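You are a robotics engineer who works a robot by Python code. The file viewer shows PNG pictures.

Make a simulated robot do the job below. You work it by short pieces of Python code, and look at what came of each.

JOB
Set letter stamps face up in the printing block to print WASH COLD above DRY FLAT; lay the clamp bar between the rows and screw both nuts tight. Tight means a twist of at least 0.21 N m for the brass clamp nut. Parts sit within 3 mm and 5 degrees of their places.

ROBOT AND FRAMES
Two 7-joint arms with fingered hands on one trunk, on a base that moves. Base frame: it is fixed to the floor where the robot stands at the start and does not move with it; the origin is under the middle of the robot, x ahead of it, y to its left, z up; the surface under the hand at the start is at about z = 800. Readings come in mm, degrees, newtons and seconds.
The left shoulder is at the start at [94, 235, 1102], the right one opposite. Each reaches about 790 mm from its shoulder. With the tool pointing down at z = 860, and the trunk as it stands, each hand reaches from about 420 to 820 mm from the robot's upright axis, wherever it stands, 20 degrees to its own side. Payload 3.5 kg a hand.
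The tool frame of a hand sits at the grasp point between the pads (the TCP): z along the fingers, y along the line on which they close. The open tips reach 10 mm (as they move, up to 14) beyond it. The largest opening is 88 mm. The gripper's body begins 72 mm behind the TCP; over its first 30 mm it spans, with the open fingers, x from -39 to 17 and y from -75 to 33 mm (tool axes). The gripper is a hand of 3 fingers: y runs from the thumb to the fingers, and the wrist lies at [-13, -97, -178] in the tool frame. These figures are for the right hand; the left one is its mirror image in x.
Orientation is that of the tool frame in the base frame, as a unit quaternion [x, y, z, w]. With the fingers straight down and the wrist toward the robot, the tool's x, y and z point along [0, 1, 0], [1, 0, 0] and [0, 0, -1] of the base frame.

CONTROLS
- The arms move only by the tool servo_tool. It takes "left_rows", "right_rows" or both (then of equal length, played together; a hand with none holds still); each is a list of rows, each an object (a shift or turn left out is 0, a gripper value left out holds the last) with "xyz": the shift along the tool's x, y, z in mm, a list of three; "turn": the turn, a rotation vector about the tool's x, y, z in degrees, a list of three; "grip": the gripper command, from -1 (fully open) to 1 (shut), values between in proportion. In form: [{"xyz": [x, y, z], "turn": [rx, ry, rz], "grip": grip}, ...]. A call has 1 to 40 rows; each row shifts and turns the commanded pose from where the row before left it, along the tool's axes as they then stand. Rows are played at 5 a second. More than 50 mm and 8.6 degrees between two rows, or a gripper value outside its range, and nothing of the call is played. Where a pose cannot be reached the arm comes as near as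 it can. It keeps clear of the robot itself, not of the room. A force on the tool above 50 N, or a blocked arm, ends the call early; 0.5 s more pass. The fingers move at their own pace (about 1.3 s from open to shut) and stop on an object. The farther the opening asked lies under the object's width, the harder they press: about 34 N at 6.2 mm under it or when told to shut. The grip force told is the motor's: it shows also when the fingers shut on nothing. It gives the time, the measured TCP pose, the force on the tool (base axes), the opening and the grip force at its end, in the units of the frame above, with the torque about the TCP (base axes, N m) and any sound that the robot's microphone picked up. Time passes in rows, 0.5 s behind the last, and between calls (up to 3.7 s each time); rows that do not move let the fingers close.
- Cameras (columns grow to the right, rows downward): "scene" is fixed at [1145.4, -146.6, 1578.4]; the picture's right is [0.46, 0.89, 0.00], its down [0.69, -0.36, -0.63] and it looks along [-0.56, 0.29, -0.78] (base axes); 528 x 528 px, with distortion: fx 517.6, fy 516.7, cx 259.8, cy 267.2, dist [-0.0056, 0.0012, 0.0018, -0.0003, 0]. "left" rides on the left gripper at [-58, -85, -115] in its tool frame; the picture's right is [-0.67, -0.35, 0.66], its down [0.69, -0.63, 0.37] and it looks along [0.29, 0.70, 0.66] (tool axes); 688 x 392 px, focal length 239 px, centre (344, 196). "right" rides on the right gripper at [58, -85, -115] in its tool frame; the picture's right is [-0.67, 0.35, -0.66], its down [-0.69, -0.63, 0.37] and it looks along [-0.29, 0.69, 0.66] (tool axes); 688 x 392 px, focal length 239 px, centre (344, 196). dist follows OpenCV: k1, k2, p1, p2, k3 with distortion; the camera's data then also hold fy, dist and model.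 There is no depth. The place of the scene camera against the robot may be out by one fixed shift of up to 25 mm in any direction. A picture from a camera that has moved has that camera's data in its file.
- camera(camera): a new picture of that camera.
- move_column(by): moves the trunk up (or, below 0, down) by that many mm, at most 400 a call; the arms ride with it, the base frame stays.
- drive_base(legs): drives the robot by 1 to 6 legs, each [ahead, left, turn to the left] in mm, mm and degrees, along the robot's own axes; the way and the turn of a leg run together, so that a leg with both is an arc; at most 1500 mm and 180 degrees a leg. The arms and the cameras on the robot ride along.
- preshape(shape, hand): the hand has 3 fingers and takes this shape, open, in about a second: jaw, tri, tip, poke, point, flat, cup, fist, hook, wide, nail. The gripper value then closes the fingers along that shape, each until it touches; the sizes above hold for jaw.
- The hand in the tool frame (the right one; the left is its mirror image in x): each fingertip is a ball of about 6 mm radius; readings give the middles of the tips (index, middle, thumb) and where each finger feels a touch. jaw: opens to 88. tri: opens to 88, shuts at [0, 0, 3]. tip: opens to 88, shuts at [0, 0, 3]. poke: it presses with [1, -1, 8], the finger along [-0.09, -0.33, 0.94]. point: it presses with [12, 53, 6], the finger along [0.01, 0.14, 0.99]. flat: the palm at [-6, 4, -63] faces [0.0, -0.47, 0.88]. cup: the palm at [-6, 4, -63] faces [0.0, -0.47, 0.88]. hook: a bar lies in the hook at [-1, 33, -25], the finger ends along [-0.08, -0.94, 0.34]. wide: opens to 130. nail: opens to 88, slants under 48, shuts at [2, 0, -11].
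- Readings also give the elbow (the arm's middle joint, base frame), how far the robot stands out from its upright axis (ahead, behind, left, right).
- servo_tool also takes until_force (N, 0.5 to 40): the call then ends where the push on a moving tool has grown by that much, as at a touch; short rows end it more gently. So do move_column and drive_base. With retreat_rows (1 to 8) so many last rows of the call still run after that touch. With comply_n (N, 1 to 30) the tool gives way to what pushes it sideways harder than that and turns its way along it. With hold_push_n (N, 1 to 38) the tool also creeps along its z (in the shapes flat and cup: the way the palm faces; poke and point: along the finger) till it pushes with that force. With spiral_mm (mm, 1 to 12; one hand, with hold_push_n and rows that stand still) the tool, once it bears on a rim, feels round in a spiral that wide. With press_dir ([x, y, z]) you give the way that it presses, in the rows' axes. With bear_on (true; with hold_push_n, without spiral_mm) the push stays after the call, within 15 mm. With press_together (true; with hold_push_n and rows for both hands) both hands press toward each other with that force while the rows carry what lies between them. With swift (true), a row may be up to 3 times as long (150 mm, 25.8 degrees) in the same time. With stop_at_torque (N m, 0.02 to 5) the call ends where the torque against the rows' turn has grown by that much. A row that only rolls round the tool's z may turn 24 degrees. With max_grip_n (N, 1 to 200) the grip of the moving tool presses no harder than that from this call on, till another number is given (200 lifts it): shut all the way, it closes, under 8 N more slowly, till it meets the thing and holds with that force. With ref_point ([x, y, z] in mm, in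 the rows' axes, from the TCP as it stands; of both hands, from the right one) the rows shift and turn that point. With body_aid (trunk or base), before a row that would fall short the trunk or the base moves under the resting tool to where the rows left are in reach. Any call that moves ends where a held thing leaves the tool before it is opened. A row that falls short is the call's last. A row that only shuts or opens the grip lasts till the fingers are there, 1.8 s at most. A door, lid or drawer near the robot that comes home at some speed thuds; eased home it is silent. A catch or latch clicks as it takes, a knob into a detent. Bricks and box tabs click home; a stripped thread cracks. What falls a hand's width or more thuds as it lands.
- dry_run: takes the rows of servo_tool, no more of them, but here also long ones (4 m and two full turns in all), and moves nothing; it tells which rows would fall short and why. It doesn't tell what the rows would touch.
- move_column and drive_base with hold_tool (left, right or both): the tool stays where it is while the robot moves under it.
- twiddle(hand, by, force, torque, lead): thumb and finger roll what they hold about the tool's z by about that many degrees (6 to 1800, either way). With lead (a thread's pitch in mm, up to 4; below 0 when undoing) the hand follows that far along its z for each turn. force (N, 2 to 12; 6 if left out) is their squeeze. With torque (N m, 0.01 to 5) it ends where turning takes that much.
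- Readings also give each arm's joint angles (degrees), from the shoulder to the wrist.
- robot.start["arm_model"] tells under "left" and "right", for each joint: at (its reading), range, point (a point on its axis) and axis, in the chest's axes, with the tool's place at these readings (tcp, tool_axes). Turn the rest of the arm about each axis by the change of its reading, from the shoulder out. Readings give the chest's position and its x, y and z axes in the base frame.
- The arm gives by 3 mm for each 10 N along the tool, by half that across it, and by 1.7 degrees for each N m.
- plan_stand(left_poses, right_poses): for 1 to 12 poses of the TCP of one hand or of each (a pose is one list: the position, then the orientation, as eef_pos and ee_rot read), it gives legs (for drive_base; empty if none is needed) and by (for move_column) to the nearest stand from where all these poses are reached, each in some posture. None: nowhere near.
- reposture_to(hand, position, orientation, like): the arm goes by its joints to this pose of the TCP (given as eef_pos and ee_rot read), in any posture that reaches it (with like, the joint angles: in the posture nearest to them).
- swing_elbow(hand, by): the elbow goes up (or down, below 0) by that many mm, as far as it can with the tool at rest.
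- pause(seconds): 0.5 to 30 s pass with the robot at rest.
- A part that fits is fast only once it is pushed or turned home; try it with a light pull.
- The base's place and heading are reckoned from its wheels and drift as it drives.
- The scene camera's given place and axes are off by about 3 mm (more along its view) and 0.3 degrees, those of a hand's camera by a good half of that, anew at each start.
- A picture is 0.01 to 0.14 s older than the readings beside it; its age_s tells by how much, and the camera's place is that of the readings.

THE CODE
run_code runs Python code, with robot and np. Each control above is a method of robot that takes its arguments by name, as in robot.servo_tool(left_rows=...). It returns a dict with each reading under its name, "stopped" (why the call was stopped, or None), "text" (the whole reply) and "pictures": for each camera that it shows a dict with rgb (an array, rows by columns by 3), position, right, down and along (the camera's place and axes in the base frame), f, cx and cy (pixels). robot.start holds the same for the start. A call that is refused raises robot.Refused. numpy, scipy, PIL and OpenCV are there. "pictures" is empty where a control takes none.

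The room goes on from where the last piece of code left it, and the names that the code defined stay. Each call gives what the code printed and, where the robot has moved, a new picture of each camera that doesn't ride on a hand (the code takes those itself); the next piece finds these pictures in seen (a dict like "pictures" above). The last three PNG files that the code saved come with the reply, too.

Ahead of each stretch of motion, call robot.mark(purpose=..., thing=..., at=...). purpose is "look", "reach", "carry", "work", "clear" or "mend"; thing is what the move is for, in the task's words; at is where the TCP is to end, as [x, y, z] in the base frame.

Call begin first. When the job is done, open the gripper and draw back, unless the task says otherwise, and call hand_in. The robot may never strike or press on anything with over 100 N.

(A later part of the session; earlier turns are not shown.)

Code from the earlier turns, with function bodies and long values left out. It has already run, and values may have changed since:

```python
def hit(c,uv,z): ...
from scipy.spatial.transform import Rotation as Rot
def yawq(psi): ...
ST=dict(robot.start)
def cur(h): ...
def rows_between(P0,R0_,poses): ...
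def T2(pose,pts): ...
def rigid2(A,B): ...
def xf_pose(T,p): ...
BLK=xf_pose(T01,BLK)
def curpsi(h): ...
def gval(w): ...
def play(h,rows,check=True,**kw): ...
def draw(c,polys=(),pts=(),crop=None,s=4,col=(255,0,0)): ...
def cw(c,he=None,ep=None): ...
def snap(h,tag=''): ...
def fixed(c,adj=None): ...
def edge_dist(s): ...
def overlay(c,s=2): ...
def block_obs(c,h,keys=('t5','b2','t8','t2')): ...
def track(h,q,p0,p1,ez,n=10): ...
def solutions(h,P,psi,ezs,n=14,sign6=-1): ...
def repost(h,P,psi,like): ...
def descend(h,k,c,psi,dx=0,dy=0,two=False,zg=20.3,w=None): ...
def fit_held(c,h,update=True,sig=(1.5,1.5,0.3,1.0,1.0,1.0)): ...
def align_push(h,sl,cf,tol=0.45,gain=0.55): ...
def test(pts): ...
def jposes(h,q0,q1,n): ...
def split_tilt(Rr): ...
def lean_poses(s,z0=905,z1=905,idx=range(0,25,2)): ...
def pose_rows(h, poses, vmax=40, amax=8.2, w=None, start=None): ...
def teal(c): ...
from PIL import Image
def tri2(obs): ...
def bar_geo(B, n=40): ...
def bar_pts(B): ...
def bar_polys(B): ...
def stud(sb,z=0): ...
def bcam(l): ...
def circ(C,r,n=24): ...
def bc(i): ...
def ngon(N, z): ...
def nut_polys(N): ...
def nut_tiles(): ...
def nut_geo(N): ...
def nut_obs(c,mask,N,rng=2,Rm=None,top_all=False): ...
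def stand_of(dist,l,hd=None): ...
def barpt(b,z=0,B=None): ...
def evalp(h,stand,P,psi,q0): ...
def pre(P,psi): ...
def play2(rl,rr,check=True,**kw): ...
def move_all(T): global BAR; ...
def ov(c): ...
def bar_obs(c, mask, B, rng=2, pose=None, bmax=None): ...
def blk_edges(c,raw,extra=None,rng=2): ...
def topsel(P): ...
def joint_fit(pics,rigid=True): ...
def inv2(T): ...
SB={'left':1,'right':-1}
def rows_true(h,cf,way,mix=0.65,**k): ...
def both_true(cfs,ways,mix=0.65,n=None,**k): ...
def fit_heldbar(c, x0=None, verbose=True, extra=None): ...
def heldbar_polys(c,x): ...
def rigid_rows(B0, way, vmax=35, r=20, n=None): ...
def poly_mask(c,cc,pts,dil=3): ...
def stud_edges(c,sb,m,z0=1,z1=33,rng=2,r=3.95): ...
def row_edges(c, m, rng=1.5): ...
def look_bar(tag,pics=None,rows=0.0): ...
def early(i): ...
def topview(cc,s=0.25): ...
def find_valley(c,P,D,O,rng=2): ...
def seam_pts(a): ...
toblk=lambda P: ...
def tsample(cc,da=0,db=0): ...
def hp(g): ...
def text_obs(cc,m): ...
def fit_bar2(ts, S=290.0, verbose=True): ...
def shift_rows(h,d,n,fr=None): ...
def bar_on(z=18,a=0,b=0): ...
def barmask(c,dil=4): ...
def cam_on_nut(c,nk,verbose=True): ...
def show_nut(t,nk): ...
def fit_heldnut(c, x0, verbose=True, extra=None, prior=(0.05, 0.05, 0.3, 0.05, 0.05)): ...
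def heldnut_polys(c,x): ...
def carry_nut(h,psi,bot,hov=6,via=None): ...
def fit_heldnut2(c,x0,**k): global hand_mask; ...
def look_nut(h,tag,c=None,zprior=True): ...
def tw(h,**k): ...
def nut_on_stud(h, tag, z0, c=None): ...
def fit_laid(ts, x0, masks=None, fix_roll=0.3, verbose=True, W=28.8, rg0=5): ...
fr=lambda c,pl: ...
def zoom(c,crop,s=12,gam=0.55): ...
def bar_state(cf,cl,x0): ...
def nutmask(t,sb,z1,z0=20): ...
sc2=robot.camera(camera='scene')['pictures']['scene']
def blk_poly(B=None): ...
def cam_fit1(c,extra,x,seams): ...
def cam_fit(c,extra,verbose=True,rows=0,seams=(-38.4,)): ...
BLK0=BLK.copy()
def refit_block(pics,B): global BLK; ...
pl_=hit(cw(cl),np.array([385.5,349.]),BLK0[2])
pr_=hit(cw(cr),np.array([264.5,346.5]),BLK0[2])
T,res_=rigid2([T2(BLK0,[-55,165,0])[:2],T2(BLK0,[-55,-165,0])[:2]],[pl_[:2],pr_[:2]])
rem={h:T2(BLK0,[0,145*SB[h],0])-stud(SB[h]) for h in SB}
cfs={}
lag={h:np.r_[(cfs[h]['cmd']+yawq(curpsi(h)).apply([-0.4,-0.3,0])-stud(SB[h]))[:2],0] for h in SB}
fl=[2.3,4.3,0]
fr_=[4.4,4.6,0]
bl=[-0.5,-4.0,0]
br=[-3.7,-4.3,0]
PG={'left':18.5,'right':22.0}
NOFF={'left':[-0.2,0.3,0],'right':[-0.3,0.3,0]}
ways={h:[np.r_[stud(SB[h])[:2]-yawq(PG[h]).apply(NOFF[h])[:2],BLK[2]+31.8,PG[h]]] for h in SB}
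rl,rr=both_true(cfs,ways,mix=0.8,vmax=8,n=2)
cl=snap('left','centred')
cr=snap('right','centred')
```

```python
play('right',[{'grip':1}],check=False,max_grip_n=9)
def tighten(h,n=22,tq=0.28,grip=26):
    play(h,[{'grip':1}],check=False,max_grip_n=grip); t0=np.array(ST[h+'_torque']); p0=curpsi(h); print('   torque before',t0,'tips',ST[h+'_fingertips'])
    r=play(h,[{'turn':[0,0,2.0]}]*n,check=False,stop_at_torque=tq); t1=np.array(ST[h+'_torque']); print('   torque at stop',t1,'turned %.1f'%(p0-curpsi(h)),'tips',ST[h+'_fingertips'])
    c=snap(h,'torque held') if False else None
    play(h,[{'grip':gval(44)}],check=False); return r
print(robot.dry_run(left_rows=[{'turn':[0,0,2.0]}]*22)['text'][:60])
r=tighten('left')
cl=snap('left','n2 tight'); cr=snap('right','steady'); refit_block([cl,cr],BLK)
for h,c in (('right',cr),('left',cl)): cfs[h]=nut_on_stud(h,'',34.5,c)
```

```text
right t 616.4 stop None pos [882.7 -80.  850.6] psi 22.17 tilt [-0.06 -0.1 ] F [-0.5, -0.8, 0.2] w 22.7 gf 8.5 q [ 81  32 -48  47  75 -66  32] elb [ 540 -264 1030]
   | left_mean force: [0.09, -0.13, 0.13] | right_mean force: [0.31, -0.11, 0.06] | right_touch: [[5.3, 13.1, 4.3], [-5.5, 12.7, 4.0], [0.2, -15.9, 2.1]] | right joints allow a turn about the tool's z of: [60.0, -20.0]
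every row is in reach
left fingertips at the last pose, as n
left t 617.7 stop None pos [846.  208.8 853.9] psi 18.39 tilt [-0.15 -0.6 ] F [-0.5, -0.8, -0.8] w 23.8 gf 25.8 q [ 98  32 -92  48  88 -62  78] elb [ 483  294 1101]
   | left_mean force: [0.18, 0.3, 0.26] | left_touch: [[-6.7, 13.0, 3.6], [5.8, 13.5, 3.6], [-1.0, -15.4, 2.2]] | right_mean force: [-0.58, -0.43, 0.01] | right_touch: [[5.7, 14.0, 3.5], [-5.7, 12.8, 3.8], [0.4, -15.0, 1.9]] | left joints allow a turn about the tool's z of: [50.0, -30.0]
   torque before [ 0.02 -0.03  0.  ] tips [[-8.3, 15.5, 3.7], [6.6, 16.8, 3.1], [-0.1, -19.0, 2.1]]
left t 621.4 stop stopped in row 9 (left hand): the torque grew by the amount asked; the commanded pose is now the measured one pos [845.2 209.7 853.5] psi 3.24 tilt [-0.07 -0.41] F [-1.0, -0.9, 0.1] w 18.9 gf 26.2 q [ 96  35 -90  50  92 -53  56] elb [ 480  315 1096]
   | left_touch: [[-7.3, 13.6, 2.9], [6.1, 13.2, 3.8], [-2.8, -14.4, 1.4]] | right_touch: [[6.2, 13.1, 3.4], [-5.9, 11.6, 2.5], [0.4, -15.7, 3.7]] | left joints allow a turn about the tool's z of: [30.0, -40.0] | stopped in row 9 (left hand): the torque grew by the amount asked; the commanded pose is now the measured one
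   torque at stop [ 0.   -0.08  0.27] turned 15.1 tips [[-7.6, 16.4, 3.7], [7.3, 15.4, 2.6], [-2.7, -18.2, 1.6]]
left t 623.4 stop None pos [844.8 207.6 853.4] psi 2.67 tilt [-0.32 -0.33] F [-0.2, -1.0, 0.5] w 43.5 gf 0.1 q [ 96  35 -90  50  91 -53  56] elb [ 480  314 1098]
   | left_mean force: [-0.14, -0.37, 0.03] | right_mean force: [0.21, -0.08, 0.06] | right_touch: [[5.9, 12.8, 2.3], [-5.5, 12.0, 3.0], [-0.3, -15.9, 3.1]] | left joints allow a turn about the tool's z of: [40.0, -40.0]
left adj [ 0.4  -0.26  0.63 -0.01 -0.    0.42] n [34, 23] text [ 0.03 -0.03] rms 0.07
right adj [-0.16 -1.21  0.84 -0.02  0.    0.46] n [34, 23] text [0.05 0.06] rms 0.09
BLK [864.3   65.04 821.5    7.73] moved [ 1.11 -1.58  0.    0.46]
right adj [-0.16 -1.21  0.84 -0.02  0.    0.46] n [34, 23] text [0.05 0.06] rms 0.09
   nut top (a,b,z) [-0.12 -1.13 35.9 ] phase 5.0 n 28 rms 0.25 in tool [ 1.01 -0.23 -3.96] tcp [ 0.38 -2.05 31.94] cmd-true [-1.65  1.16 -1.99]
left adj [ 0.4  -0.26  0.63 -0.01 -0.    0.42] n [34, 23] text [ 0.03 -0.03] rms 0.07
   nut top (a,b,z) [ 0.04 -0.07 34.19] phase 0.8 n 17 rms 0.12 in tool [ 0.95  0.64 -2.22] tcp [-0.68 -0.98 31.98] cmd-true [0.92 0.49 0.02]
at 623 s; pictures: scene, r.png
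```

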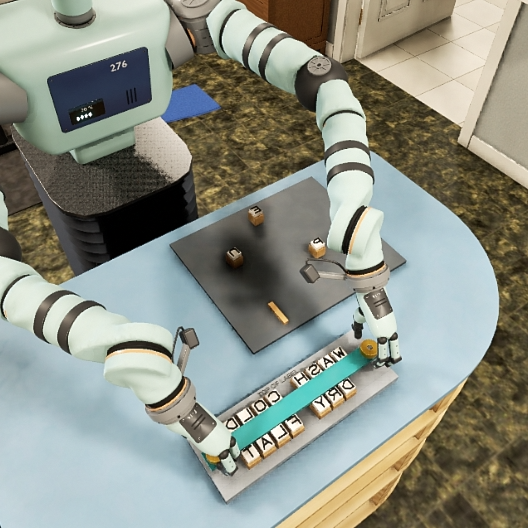

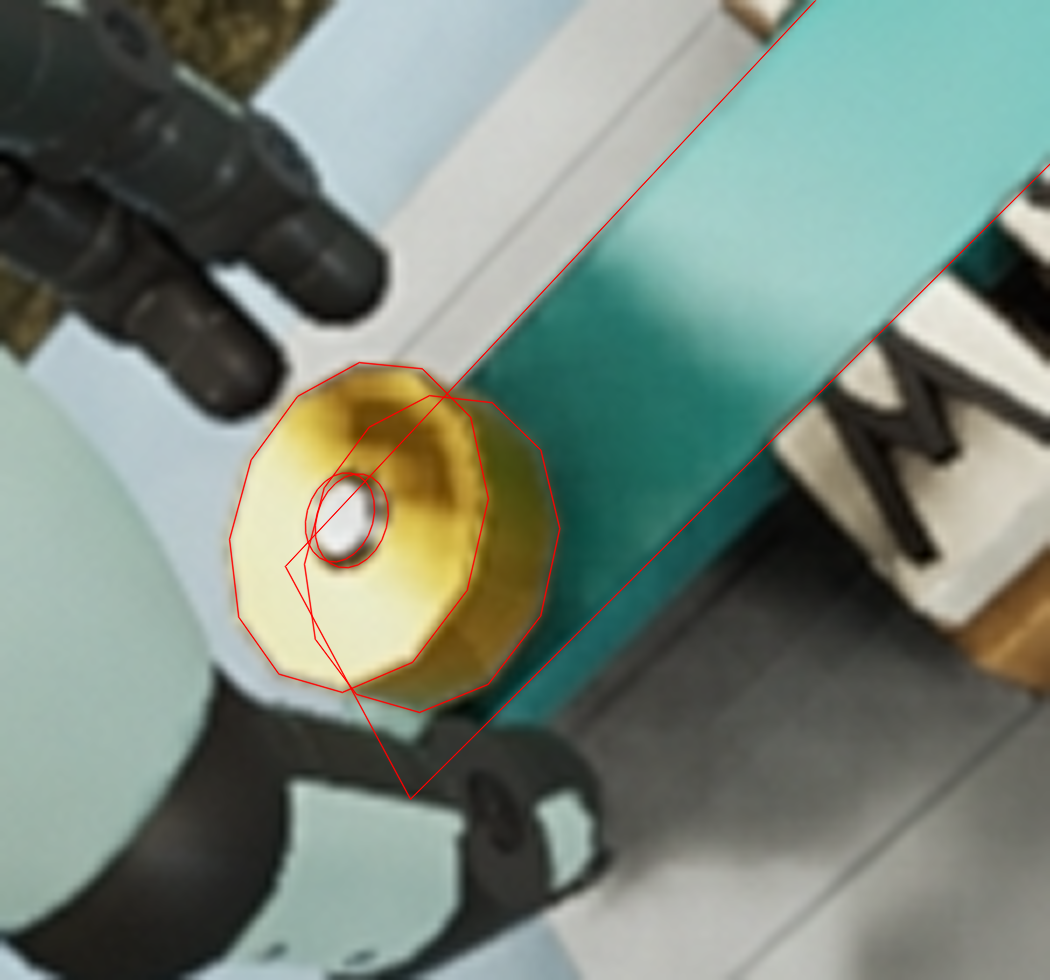

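```python
robot.mark(purpose='work',thing='brass clamp nut',at=[float(v) for v in stud(-1,32)])
pg=15.8; g=stud(1)[:2]-yawq(pg).apply([0.2,-0.2,0])[:2]
rows=rows_true('left',cfs['left'],[np.r_[g,BLK[2]+31.8,pg]],mix=0.7,n=3,vmax=8,amax=8); print(np.round([r_['xyz']+r_['turn'] for r_ in rows],1))
play('left',rows+[{'grip':1}],check=False,max_grip_n=9)
r=tighten('right',tq=0.33,grip=28)
cl=snap('left','steady'); cr=snap('right','n1 tight 2'); refit_block([cl,cr],BLK)
for h,c in (('left',cl),('right',cr)): cfs[h]=nut_on_stud(h,'',34.5,c)
```

```text
[[ 0.1  0.   0.  -0.2  0.2 -3.3]
 [ 0.3  0.1  0.1 -0.1  0.1 -6.6]
 [ 0.1  0.1  0.   0.   0.  -3.3]]
left t 626.0 stop None pos [844.2 208.1 852.7] psi 15.85 tilt [ 0.25 -0.05] F [-1.3, -0.4, -0.7] w 25.3 gf 8.2 q [ 98  33 -93  50  87 -60  76] elb [ 483  300 1101]
   | left_touch: [[-6.1, 13.9, 2.9], [5.4, 13.8, 2.7], [0.3, -14.9, 1.4]] | right_touch: [[6.1, 13.5, 3.0], [-4.8, 13.0, 3.5], [0.2, -16.7, 3.1]] | left joints allow a turn about the tool's z of: [50.0, -30.0]
right t 626.6 stop None pos [882.8 -80.2 850.2] psi 22.02 tilt [-0.06 -0.1 ] F [0.6, -1.7, -1.0] w 20.3 gf 28.2 q [ 81  32 -48  47  75 -66  32] elb [ 541 -266 1030]
   | left_mean force: [-0.22, 0.03, -0.1] | left_touch: [[-5.7, 13.8, 3.1], [5.3, 14.0, 3.2], [-0.4, -14.9, 1.9]] | right_mean force: [0.72, -0.72, -0.43] | right_touch: [[6.7, 13.1, 3.2], [-4.7, 12.5, 2.7], [0.2, -15.5, 2.8]] | right joints allow a turn about the tool's z of: [60.0, -20.0]
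   torque before [-0.03  0.   -0.03] tips [[7.1, 15.5, 2.6], [-5.7, 14.7, 2.8], [-0.4, -19.1, 2.5]]
right t 633.1 stop None pos [882.7 -83.1 851.4] psi -21.92 tilt [ 0.38 -0.16] F [-6.4, -10.7, 2.4] w 0.4 gf 0.0 q [ 85  24 -52  42  59 -87  90] elb [ 541 -217 1034]
   | left_touch: [[-3.7, 9.5, 3.1], [6.5, 16.6, 5.7], [0.2, -11.2, 2.2]] | right_touch: [[5.6, 11.0, 4.1], -, -] | right joints allow a turn about the tool's z of: [10.0, -70.0]
   torque at stop [-0.03 -0.01 -0.13] turned 43.9 tips [[2.2, 7.5, 3.1], [-8.4, -4.2, -0.8], [2.6, 3.3, -1.2]]
right t 635.3 stop None pos [882.3 -82.8 851.3] psi -21.92 tilt [ 0.35 -0.32] F [0.7, -1.0, 0.1] w 44.3 gf 0.1 q [ 85  24 -52  42  59 -88  91] elb [ 541 -216 1037]
   | left_mean force: [2.4, -2.83, 2.1] | left_touch: [[-3.6, 8.0, 2.1], [6.8, 15.3, 7.7], [0.8, -12.5, 5.5]] | right_mean force: [-1.5, -3.45, 0.23] | right joints allow a turn about the tool's z of: [10.0, -70.0]
left adj [-1.74  2.7  -2.03  0.    0.01 -1.45] n [22, 12] text [ 0.17 -0.12] rms 0.44
right adj [ 0.4   1.49 -2.27 -0.01  0.   -0.01] n [13, 0] text [-0.7   0.55] rms 0.28
BLK [863.58  66.35 821.5    7.19] moved [ 0.4  -0.27  0.   -0.08]
left adj [-1.74  2.7  -2.03  0.    0.01 -1.45] n [22, 12] text [ 0.17 -0.12] rms 0.44
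   nut top (a,b,z) [ 0.07 -0.1  32.03] phase 5.3 n 7 rms 0.10 in tool [3.13 0.98 0.85] tcp [-0.52 -3.32 32.89] cmd-true [-0.43  2.07 -1.12]
right adj [ 0.4   1.49 -2.27 -0.01  0.   -0.01] n [13, 0] text [-0.7   0.55] rms 0.28
   nut top (a,b,z) [-0.03 -0.02 31.37] phase 6.3 n 6 rms 0.07 in tool [ 2.51 -3.29 -1.91] tcp [ 1.63 -3.83 29.48] cmd-true [-1.01  1.37  0.63]
at 635 s; pictures: scene, r.png
```

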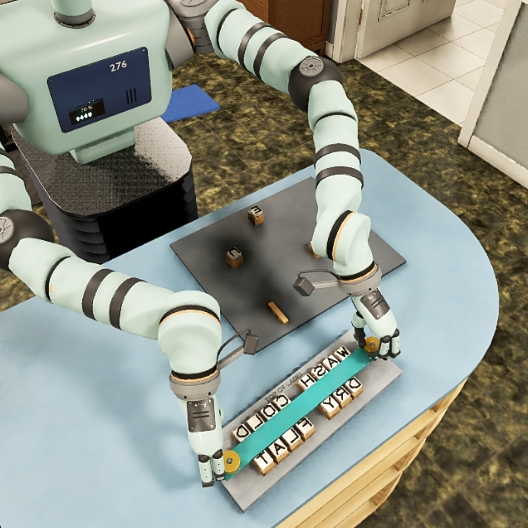

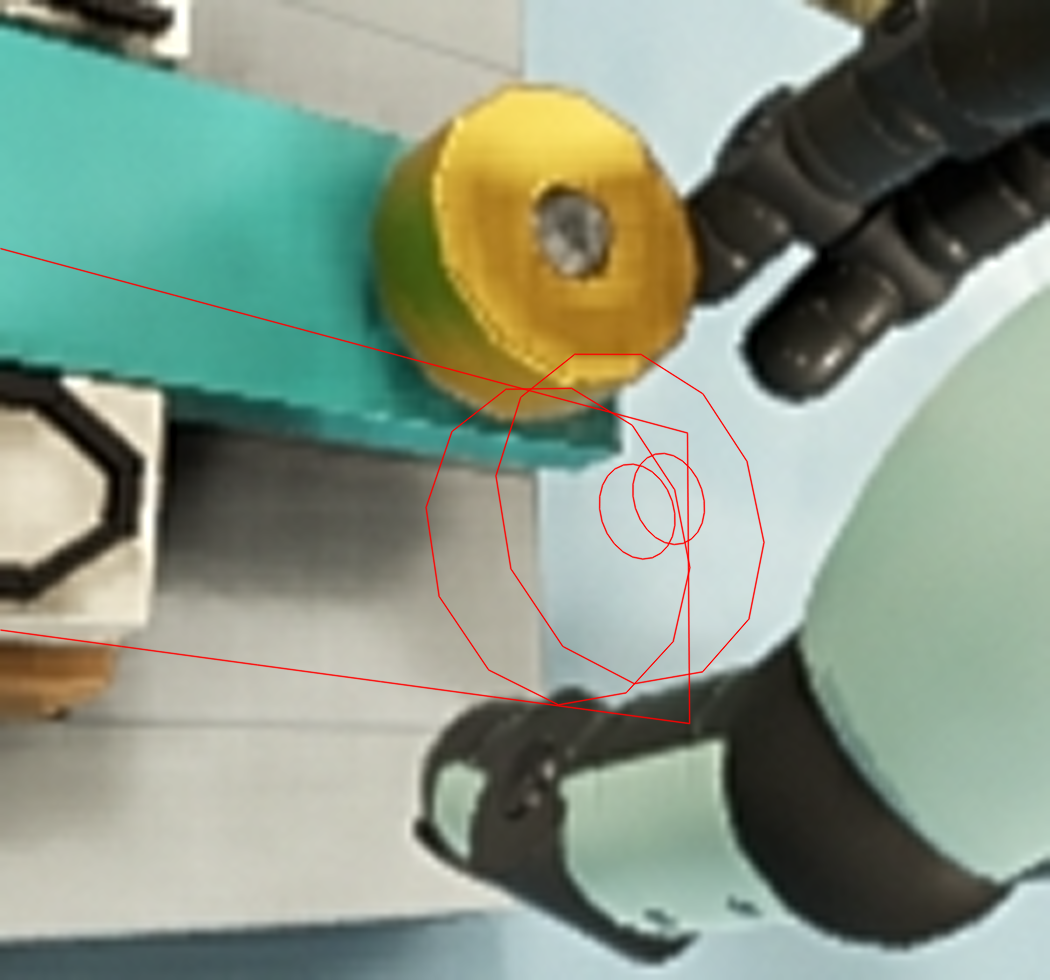

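```python
print(r['text'][-400:])
sc4=robot.camera(camera='scene')['pictures']['scene']
Image.fromarray(np.vstack([draw(cw(c),fr(cw(c),blk_poly(BLK0)),s=2) for c in (cl,cr)])).save('m.png')
Image.fromarray(zoom(sc4,(165,310,430,528),5,1)).save('s.png')
```

```text
4, 23.5, -52.2, 41.5, 58.8, -87.4, 90.4]
right_elbow: [540.6, -216.6, 1034.1]
right joints allow a turn about the tool's z of: [10.0, -70.0]
trunk travel left (down, up): [-177.0, 278.0]
robot x, y, heading: [123.4, -17.0, 7.0]
stands out: [788.0, 252.0, 346.0, 323.0]
chest position: [160.7, -13.7, 1096.7]
chest axes: [[0.9711, 0.1197, -0.2067], [-0.1221, 0.9925, 0.0012], [0.2053, 0.0241, 0.9784]]
at 635 s; pictures: m.png, s.png
```

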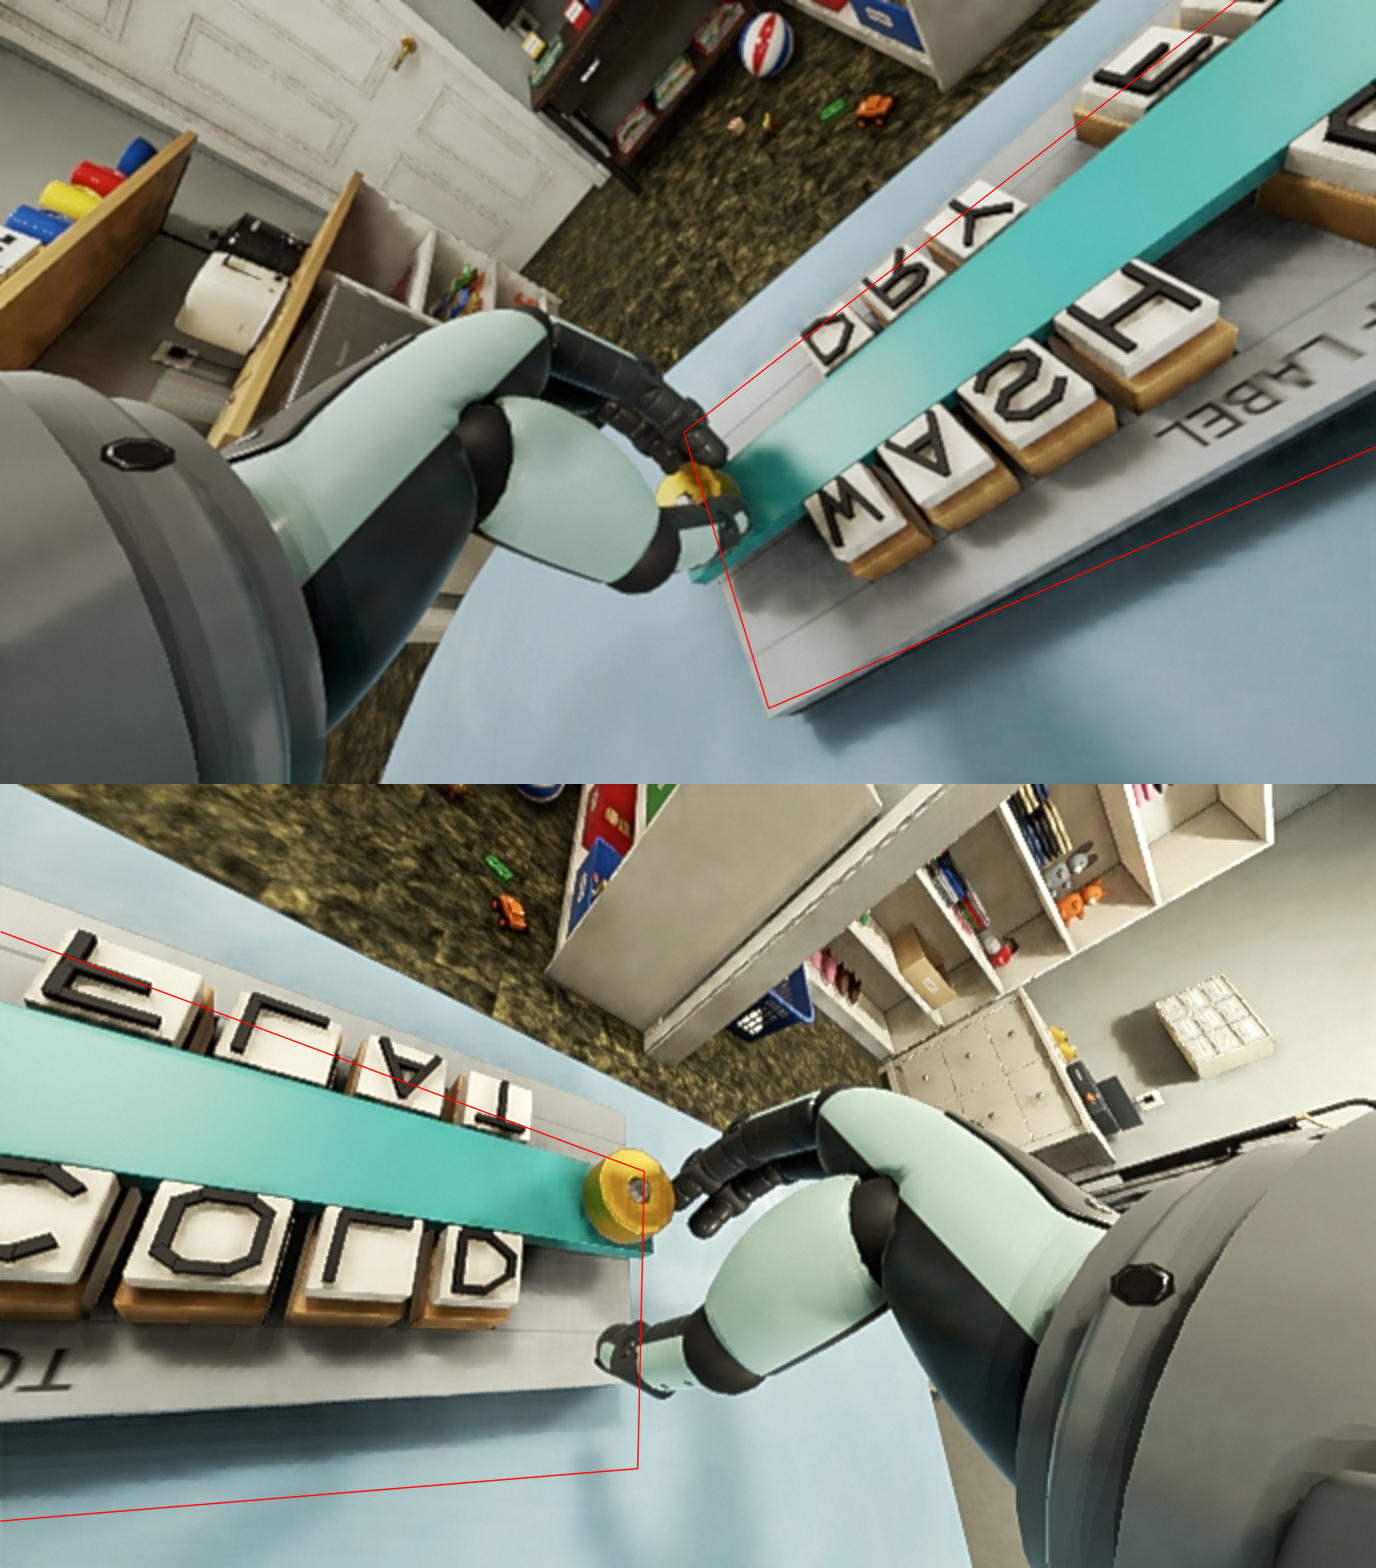

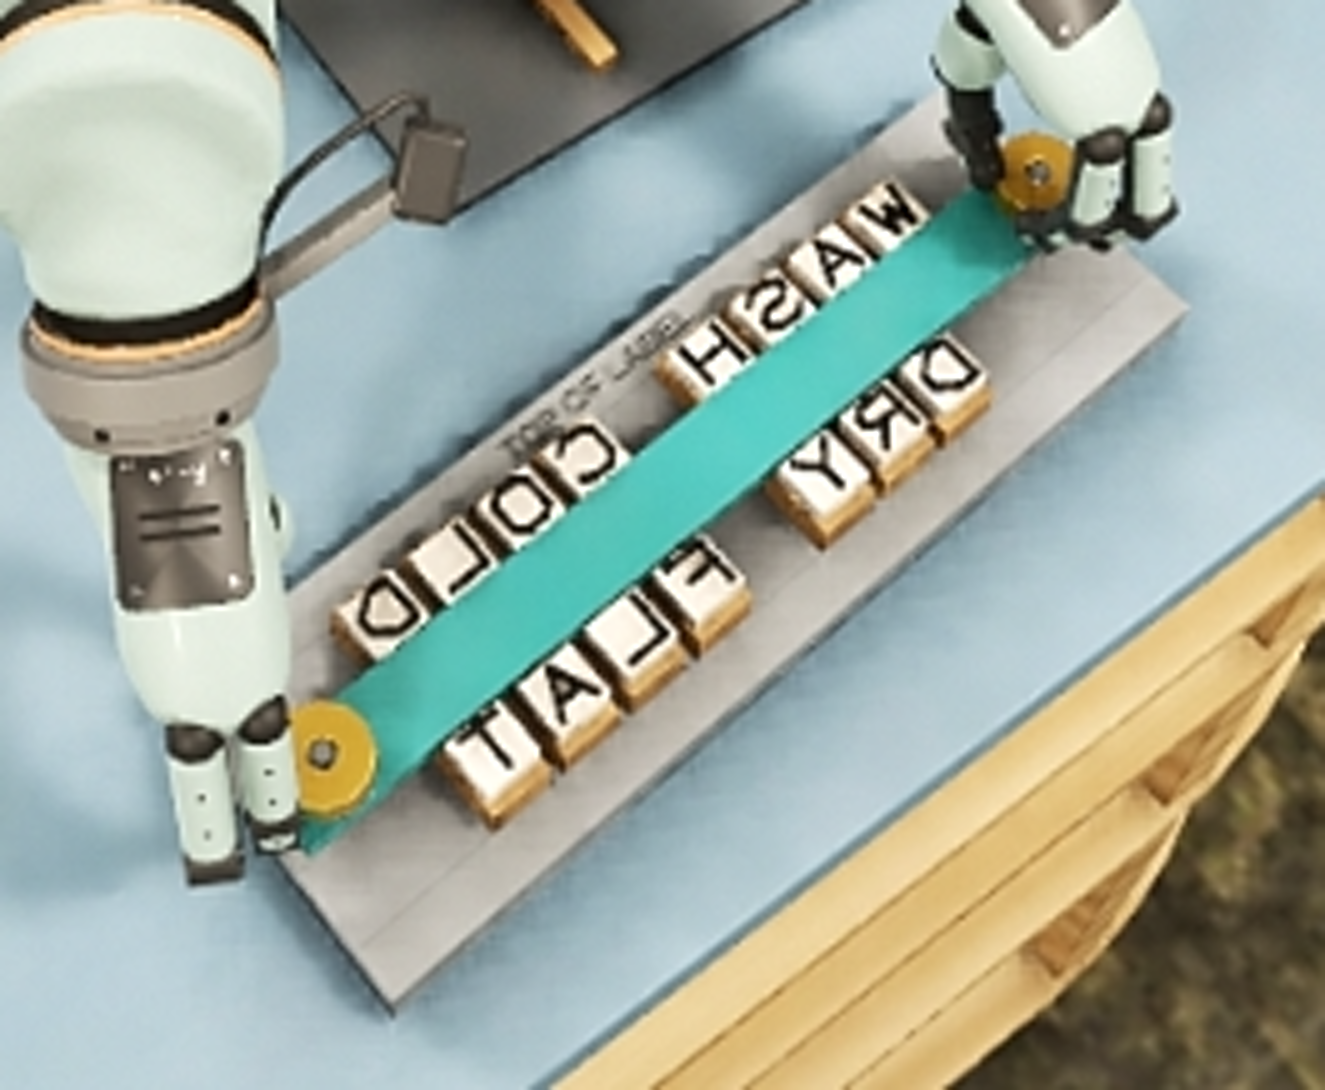

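```python
pl_=hit(cw(cl),np.array([386,358.5]),BLK0[2]); pr_=hit(cw(cr),np.array([312.5,164]),BLK0[2])
T,res_=rigid2([T2(BLK0,[-55,165,0])[:2],T2(BLK0,[55,-165,0])[:2]],[pl_[:2],pr_[:2]]); print(res_)
refit_block([cl,cr],xf_pose(T,BLK0))
for h,c in (('left',cl),('right',cr)):
    t=fixed(c); print(h,'stud in tool',np.round(t['R'].inv().apply(stud(SB[h],34.5)-t['tcp']),1),'moved',np.round(stud(SB[h])-T2(BLK0,[0,145*SB[h],0]),1),ST[h+'_fingertips'])
cfs['right']=nut_on_stud('right','',34.5,cr)
```

```text
[[ 0.06556289 -0.11008207]
 [-0.06556289  0.11008207]]
left adj [ 0.34  0.36 -1.55 -0.01 -0.02  0.4 ] n [38, 24] text [ 0.03 -0.04] rms 0.09
right adj [-0.24 -1.07 -1.01  0.   -0.    0.27] n [44, 12] text [0.16 0.05] rms 0.14
BLK [873.55  74.08 821.5   12.19] moved [10.36  7.46  0.    4.92]
left stud in tool [ 9.4  0.6 -1.2] moved [-1.9  5.4  0. ] [[-6.7, 10.1, 2.1], [6.1, 17.2, 3.3], [-2.6, -11.8, 1.1]]
right stud in tool [22.2 13.3 -3.7] moved [22.6  9.6  0. ] [[6.7, 27.9, 2.8], [-7.1, 28.2, 3.2], [0.3, -29.3, 2.7]]
right adj [-0.24 -1.07 -1.01  0.   -0.    0.27] n [44, 12] text [0.16 0.05] rms 0.14
   nut top (a,b,z) [-0.05 -0.03 34.55] phase 6.4 n 35 rms 0.10 in tool [22.14 13.27 -3.78] tcp [-23.4  -11.02  30.73] cmd-true [-0.81  3.63 -0.62]
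at 635 s; pictures: r.png
```

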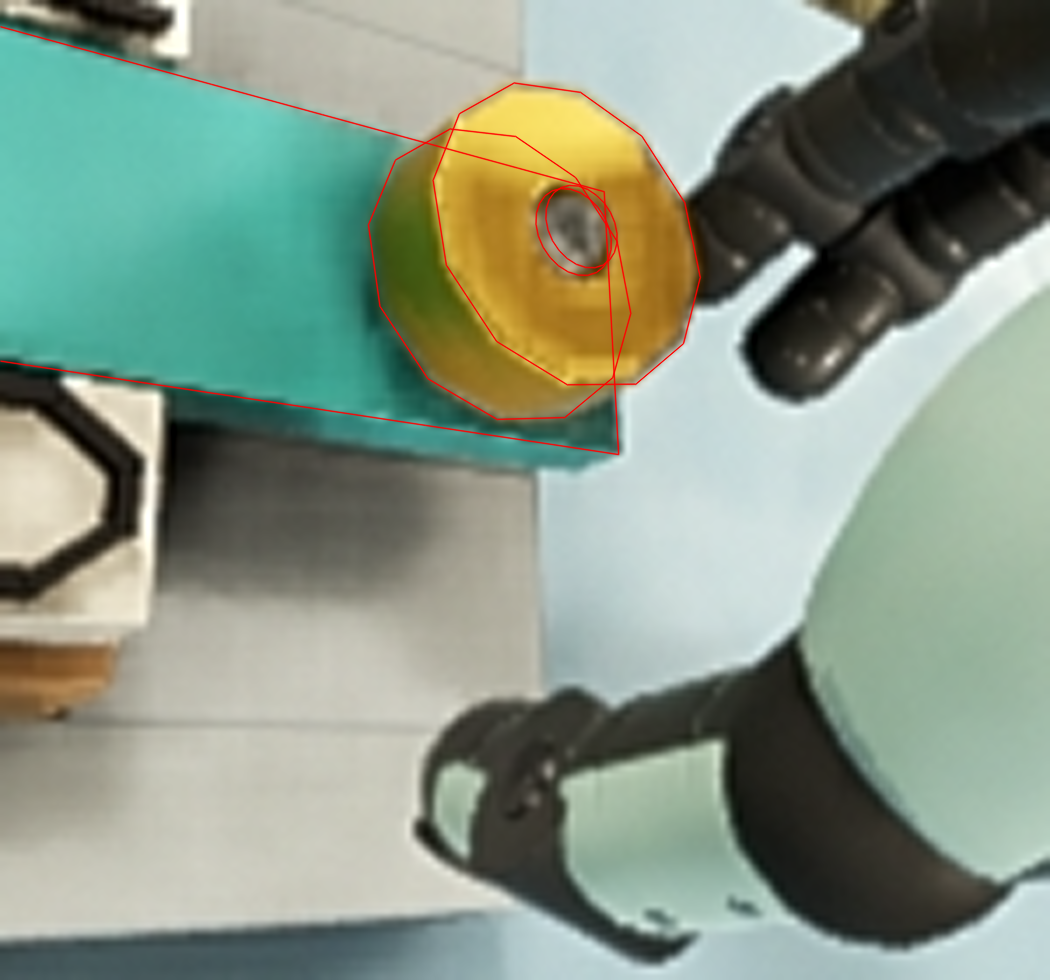

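```python
robot.mark(purpose='mend',thing='printing block',at=[float(v) for v in stud(-1,32)])
BLK[3]-=0.3; cam_fit(cl,barmask(cl)|poly_mask(cl,cw(cl),np.r_[circ(stud(1,37),17),circ(stud(1,20),17)],3)); cfs={'left':fixed(cl),'right':nut_on_stud('right','',34.5,cr)}
PG={'left':20.5,'right':21.4}; NOFF={'left':[0,0.3,0],'right':[-0.3,0.3,0]}
gg={h:stud(SB[h])[:2]-yawq(PG[h]).apply(NOFF[h])[:2] for h in SB}; pr=cfs['right']['tcp']
ways={'left':[np.r_[gg['left'],BLK[2]+32,PG['left']]],
      'right':[np.r_[pr[:2],BLK[2]+52,curpsi('right')],np.r_[gg['right'],BLK[2]+54,PG['right']],np.r_[gg['right'],BLK[2]+32,PG['right']]]}
rl,rr=both_true(cfs,ways,mix=0.8,vmax=11,r=5); print(len(rr)); print(np.round([r_['xyz']+r_['turn'] for r_ in rr],1))
play2([{'grip':gval(51)}]+rl,[{'grip':gval(51)}]+rr,until_force=8)
cl=snap('left','round nut'); cr=snap('right','round nut'); refit_block([cl,cr],BLK)
for h in ('left','right'):
    cfs[h]=nut_on_stud(h,'',34.5,cl if h=='left' else cr); Image.open('r.png').save(h+'.jpg')
Image.fromarray(np.hstack([np.array(Image.open(h+'.jpg')) for h in ('left','right')])).resize((1500,700)).save('r.png')
```

```text
left adj [ 0.62  0.84 -1.56 -0.01 -0.02  0.1 ] n [38, 24] text [ 0.03 -0.04] rms 0.10
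right adj [-0.64 -0.87 -0.95  0.01 -0.    0.01] n [42, 12] text [0.1  0.04] rms 0.13
   nut top (a,b,z) [-0.04 -0.03 34.6 ] phase 6.4 n 35 rms 0.10 in tool [22.13 13.27 -3.77] tcp [-23.38 -11.03  30.78] cmd-true [-0.01  3.69 -0.67]
11
[[-0.5  0.2 -4.   0.1  0.  -0. ]
 [-1.   0.5 -8.   0.1  0.  -0. ]
 [ 0.3  1.3 -8.9  0.1  0.  -2.8]
 [ 3.6  2.5 -1.3  0.1  0.  -7.6]
 [ 3.4  2.9 -0.3  0.1  0.  -7.6]
 [ 3.   3.3 -0.3  0.   0.  -7.6]
 [ 2.5  3.7 -0.3  0.   0.  -7.6]
 [ 2.   4.   0.6  0.   0.  -7.6]
 [ 0.5  1.6  8.8  0.   0.  -2.8]
 [ 0.   0.   8.1  0.   0.   0. ]
 [ 0.   0.   4.1  0.   0.   0. ]]
left t 640.6 stop None pos [844.5 216.4 853. ] psi 20.36 tilt [-0.19  0.13] F [-0.4, 0.1, -0.2] w 50.5 gf 0.1 q [ 99  32 -94  49  88 -63  81] elb [ 485  299 1103]
right t 640.6 stop None pos [903.9 -66.9 853.4] psi 21.60 tilt [-0.25  0.03] F [0.9, 0.4, -0.6] w 49.9 gf 0.1 q [ 86  23 -43  28  74 -63  20] elb [ 545 -212 1047]
   | left joints allow a turn about the tool's z of: [50.0, -30.0] | right joints allow a turn about the tool's z of: [30.0, 0.0]
left adj [ 0.02  0.1   0.34 -0.01 -0.01  0.05] n [28, 18] text [-0.01 -0.01] rms 0.06
right adj [-0.26 -0.32 -0.33  0.   -0.12  0.1 ] n [40, 23] text [-0.01  0.07] rms 0.09
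BLK [873.35  74.48 821.5   11.91] moved [10.17  7.85  0.    4.63]
left adj [ 0.02  0.1   0.34 -0.01 -0.01  0.05] n [28, 18] text [-0.01 -0.01] rms 0.06
   nut top (a,b,z) [-0.01  0.01 34.63] phase 5.7 n 19 rms 0.08 in tool [ 0.69  0.12 -2.97] tcp [-0.03 -0.68 31.66] cmd-true [-0.05  0.56 -0.22]
right adj [-0.26 -0.32 -0.33  0.   -0.12  0.1 ] n [40, 23] text [-0.01  0.07] rms 0.09
   nut top (a,b,z) [-0.03  0.05 34.62] phase 6.5 n 24 rms 0.07 in tool [-0.01 -1.08 -2.49] tcp [ 1.03  0.24 32.13] cmd-true [-0.98 -0.01 -0.02]
at 641 s; pictures: scene, r.png
```

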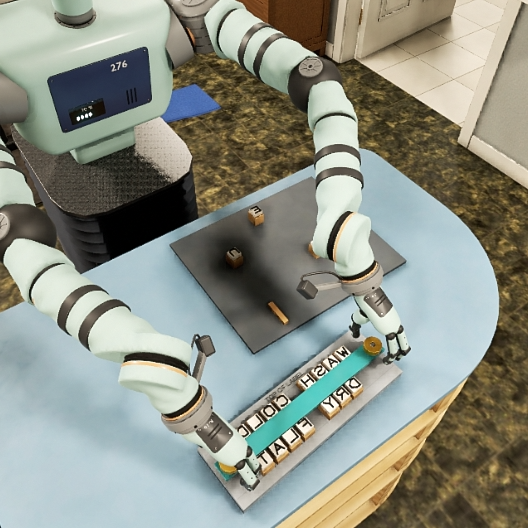

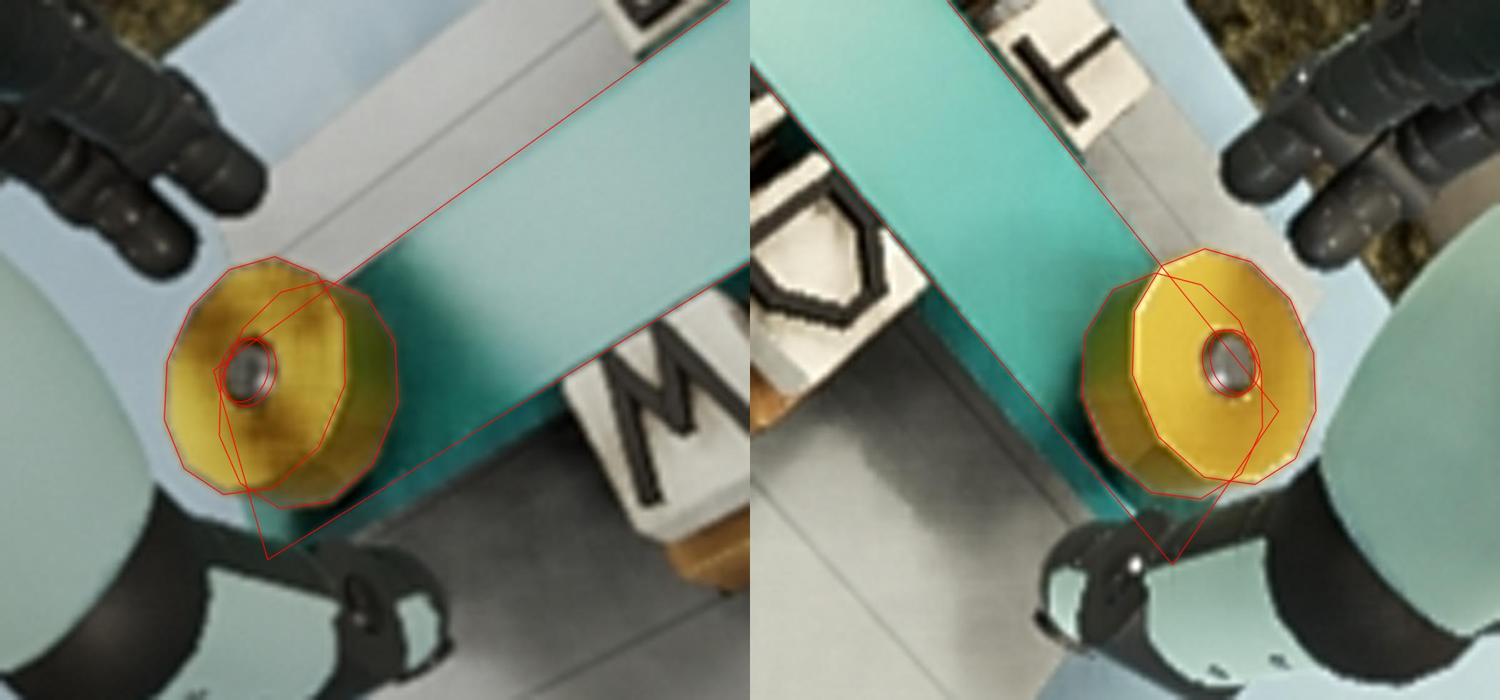

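```python
play2([{'grip':1}],[{'grip':1}],check=False,max_grip_n=18)
ex={'left':np.array([0.3,-4.3,0]),'right':np.array([-5.0,-4.6,0])}
out={}
for h in SB:
    d=T2(BLK0,[0,145*SB[h],0])-stud(SB[h])+ex[h]; P,R=cur(h); v=np.array([.4,.8,1,1,1,1,1,.8,.4]); f=np.cumsum(v)/v.sum()
    out[h]=rows_between(P,R,[(P+d*a,Rot.from_euler('z',(BLK0[3]-BLK[3]-0.5)*a,degrees=True)*R,None) for a in f]); print(h,np.round(d,1))
play2(out['left'],out['right'],until_force=18); print(ST['left_fingertips'],ST['right_fingertips'],ST['left_torque'],ST['right_torque'])
play2([{'grip':gval(54)}],[{'grip':gval(54)}],check=False)
cl=snap('left','home'); cr=snap('right','home')
Image.fromarray(np.vstack([draw(cw(c),fr(cw(c),blk_poly(BLK0)),s=2) for c in (cl,cr)])).save('m.png')
```

```text
left t 642.5 stop None pos [844.7 216.2 852.7] psi 20.36 tilt [-0.19  0.13] F [0.9, -0.7, -1.0] w 21.5 gf 17.9 q [ 99  32 -94  49  88 -63  81] elb [ 485  299 1103]
right t 642.5 stop None pos [903.5 -67.  853.2] psi 21.86 tilt [-0.22  0.29] F [1.1, 0.9, 0.1] w 21.7 gf 15.7 q [ 86  23 -43  29  74 -63  21] elb [ 545 -213 1043]
   | left_mean force: [0.23, -0.05, 0.06] | left_touch: [[-6.0, 12.7, 3.7], [7.1, 13.7, 2.9], [0.4, -16.0, 1.8]] | right_mean force: [-0.09, 0.16, 0.02] | right_touch: [[6.2, 12.2, 2.4], [-6.3, 13.6, 3.3], [-0.4, -14.6, 2.4]] | left joints allow a turn about the tool's z of: [50.0, -30.0] | right joints allow a turn about the tool's z of: [30.0, 0.0]
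left [  1.7 -10.2   0. ]
right [-26.7 -14.4   0. ]
left t 644.8 stop None pos [845.5 208.6 853.7] psi 15.60 tilt [0.12 0.34] F [-0.8, 2.7, -0.1] w 19.7 gf 18.3 q [ 98  32 -93  50  87 -61  76] elb [ 484  301 1102]
right t 644.8 stop None pos [874.5 -78.6 853.2] psi 16.42 tilt [-0.16  0.55] F [5.9, 5.8, -0.4] w 21.0 gf 17.6 q [ 79  33 -47  54  70 -71  44] elb [ 539 -276 1022]
   | left_touch: [[-5.6, 12.1, 2.3], [8.5, 13.3, 3.0], [2.1, -14.9, 1.6]] | right_touch: [[6.9, 15.0, 3.6], [-7.4, 16.2, 4.0], [0.8, -13.0, 2.1]] | left joints allow a turn about the tool's z of: [50.0, -30.0] | right joints allow a turn about the tool's z of: [60.0, -40.0]
[[-8.1, 14.8, 2.5], [8.8, 15.8, 3.3], [-0.3, -19.2, 2.3]] [[8.3, 17.8, 3.8], [-7.4, 18.3, 4.0], [1.1, -17.8, 2.2]] [0.01, -0.02, 0.03] [0.03, -0.07, 0.02]
left t 648.0 stop None pos [844.1 206.3 854. ] psi 15.53 tilt [0.12 0.34] F [0.3, -0.5, -0.2] w 54.0 gf 0.3 q [ 98  32 -93  49  87 -61  75] elb [ 485  302 1103]
right t 648.0 stop None pos [877.7 -77.7 853.5] psi 16.42 tilt [-0.23  0.46] F [0.4, 0.5, 0.0] w 51.8 gf 0.0 q [ 79  32 -47  52  71 -70  43] elb [ 542 -270 1023]
   | left_mean force: [0.21, 0.82, -0.1] | right_mean force: [1.05, 0.34, -0.01] | left joints allow a turn about the tool's z of: [50.0, -30.0] | right joints allow a turn about the tool's z of: [50.0, -30.0]
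at 648 s; pictures: scene, m.png
```

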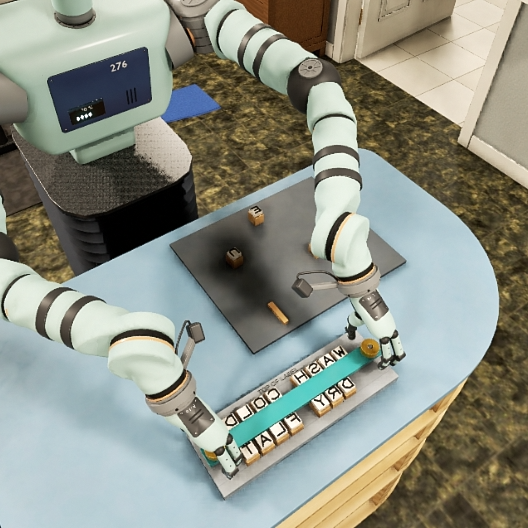

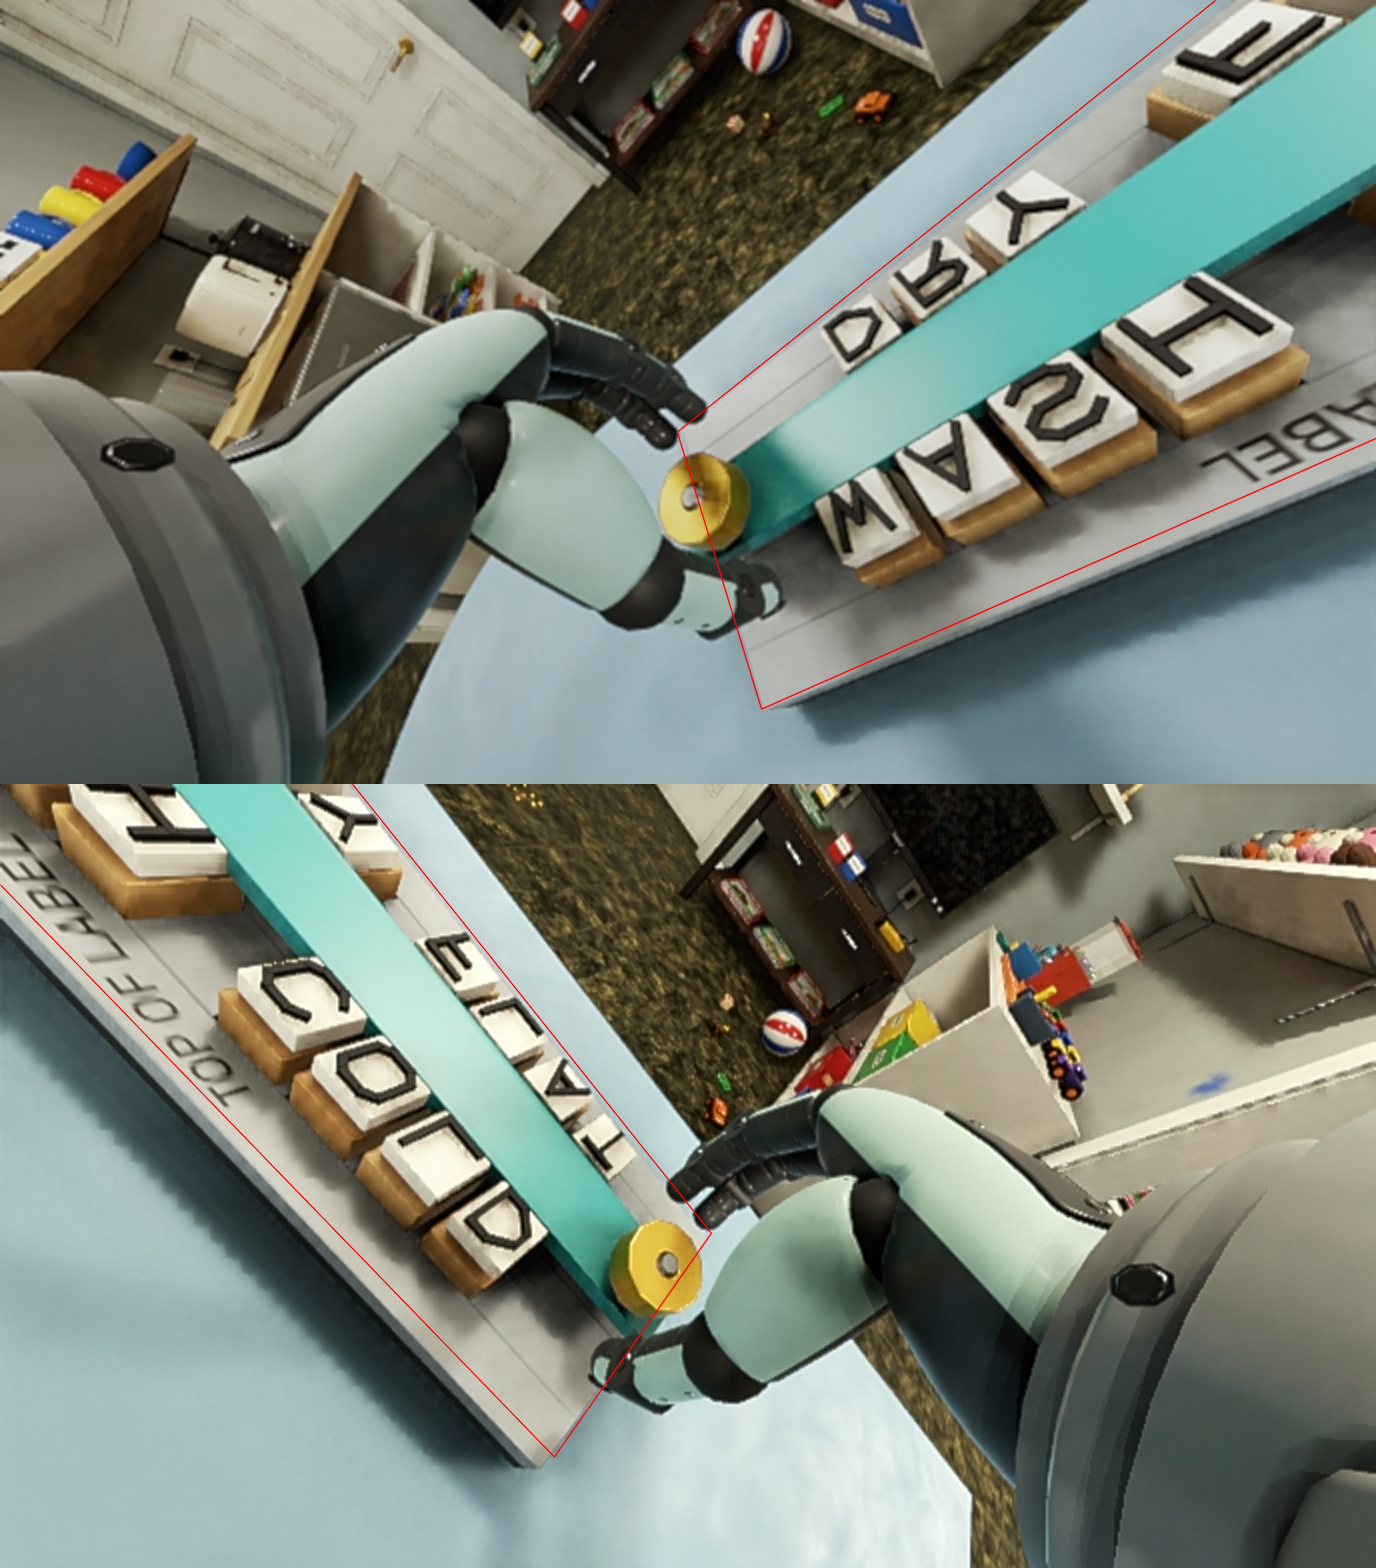

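```python
pl_=hit(cw(cl),np.array([383,354.5]),BLK0[2]); pr_=hit(cw(cr),np.array([270,342.]),BLK0[2])
T,res_=rigid2([T2(BLK0,[-55,165,0])[:2],T2(BLK0,[-55,-165,0])[:2]],[pl_[:2],pr_[:2]])
refit_block([cl,cr],xf_pose(T,BLK0))
for h in ('left','right'):
    cfs[h]=nut_on_stud(h,'',34.5,cl if h=='left' else cr); print('   phase in block %.1f'%((cfs[h]['nut'][3]-BLK[3]+15)%30-15),'stud moved',np.round(stud(SB[h])-T2(BLK0,[0,145*SB[h],0]),1))
fit_laid([cfs['right'],cfs['left']],[0,0,19,19,0,0],[nutmask(cfs['right'],-1,36),nutmask(cfs['left'],1,36)]);
# the same from the fixed scene camera: block corners now against the picture before any slip
sc5=robot.camera(camera='scene')['pictures']['scene']
a=zoom(sc2,(175,320,410,510),4,1); b=zoom(sc5,(175,320,410,510),4,1); m=np.stack([a.mean(2),b.mean(2),b.mean(2)],-1).astype(np.uint8)
Image.fromarray(np.hstack([b,m])).save('s.png')
```

```text
left adj [ 0.21  0.79 -0.28 -0.   -0.01  0.25] n [35, 18] text [-0.06  0.01] rms 0.10
right adj [-0.34 -1.38 -0.81 -0.   -0.18  0.18] n [41, 23] text [-0.    0.07] rms 0.09
BLK [860.42  65.82 821.5    6.5 ] moved [-2.76 -0.81  0.   -0.77]
left adj [ 0.21  0.79 -0.28 -0.   -0.01  0.25] n [35, 18] text [-0.06  0.01] rms 0.10
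   nut top (a,b,z) [-0.04  0.05 34.62] phase 2.0 n 16 rms 0.10 in tool [ 4.81  0.3  -2.46] tcp [ 0.44 -4.74 32.13] cmd-true [ 0.41  0.87 -0.52]
   phase in block -4.5 stud moved [-0.8 -0.6  0. ]
right adj [-0.34 -1.38 -0.81 -0.   -0.18  0.18] n [41, 23] text [-0.    0.07] rms 0.09
   nut top (a,b,z) [-0.03  0.02 34.69] phase 0.7 n 25 rms 0.09 in tool [ 0.67  0.24 -2.56] tcp [-0.15 -0.66 32.13] cmd-true [-0.61 -2.25 -0.54]
   phase in block -5.8 stud moved [-4.7 -1.   0. ]
a r/l [-0.08 -1.81] top z r/l [18.82 21.21] b -0.00 roll 0.2 n [23, 30] mad 0.08
at 648 s; pictures: r.png, s.png
```

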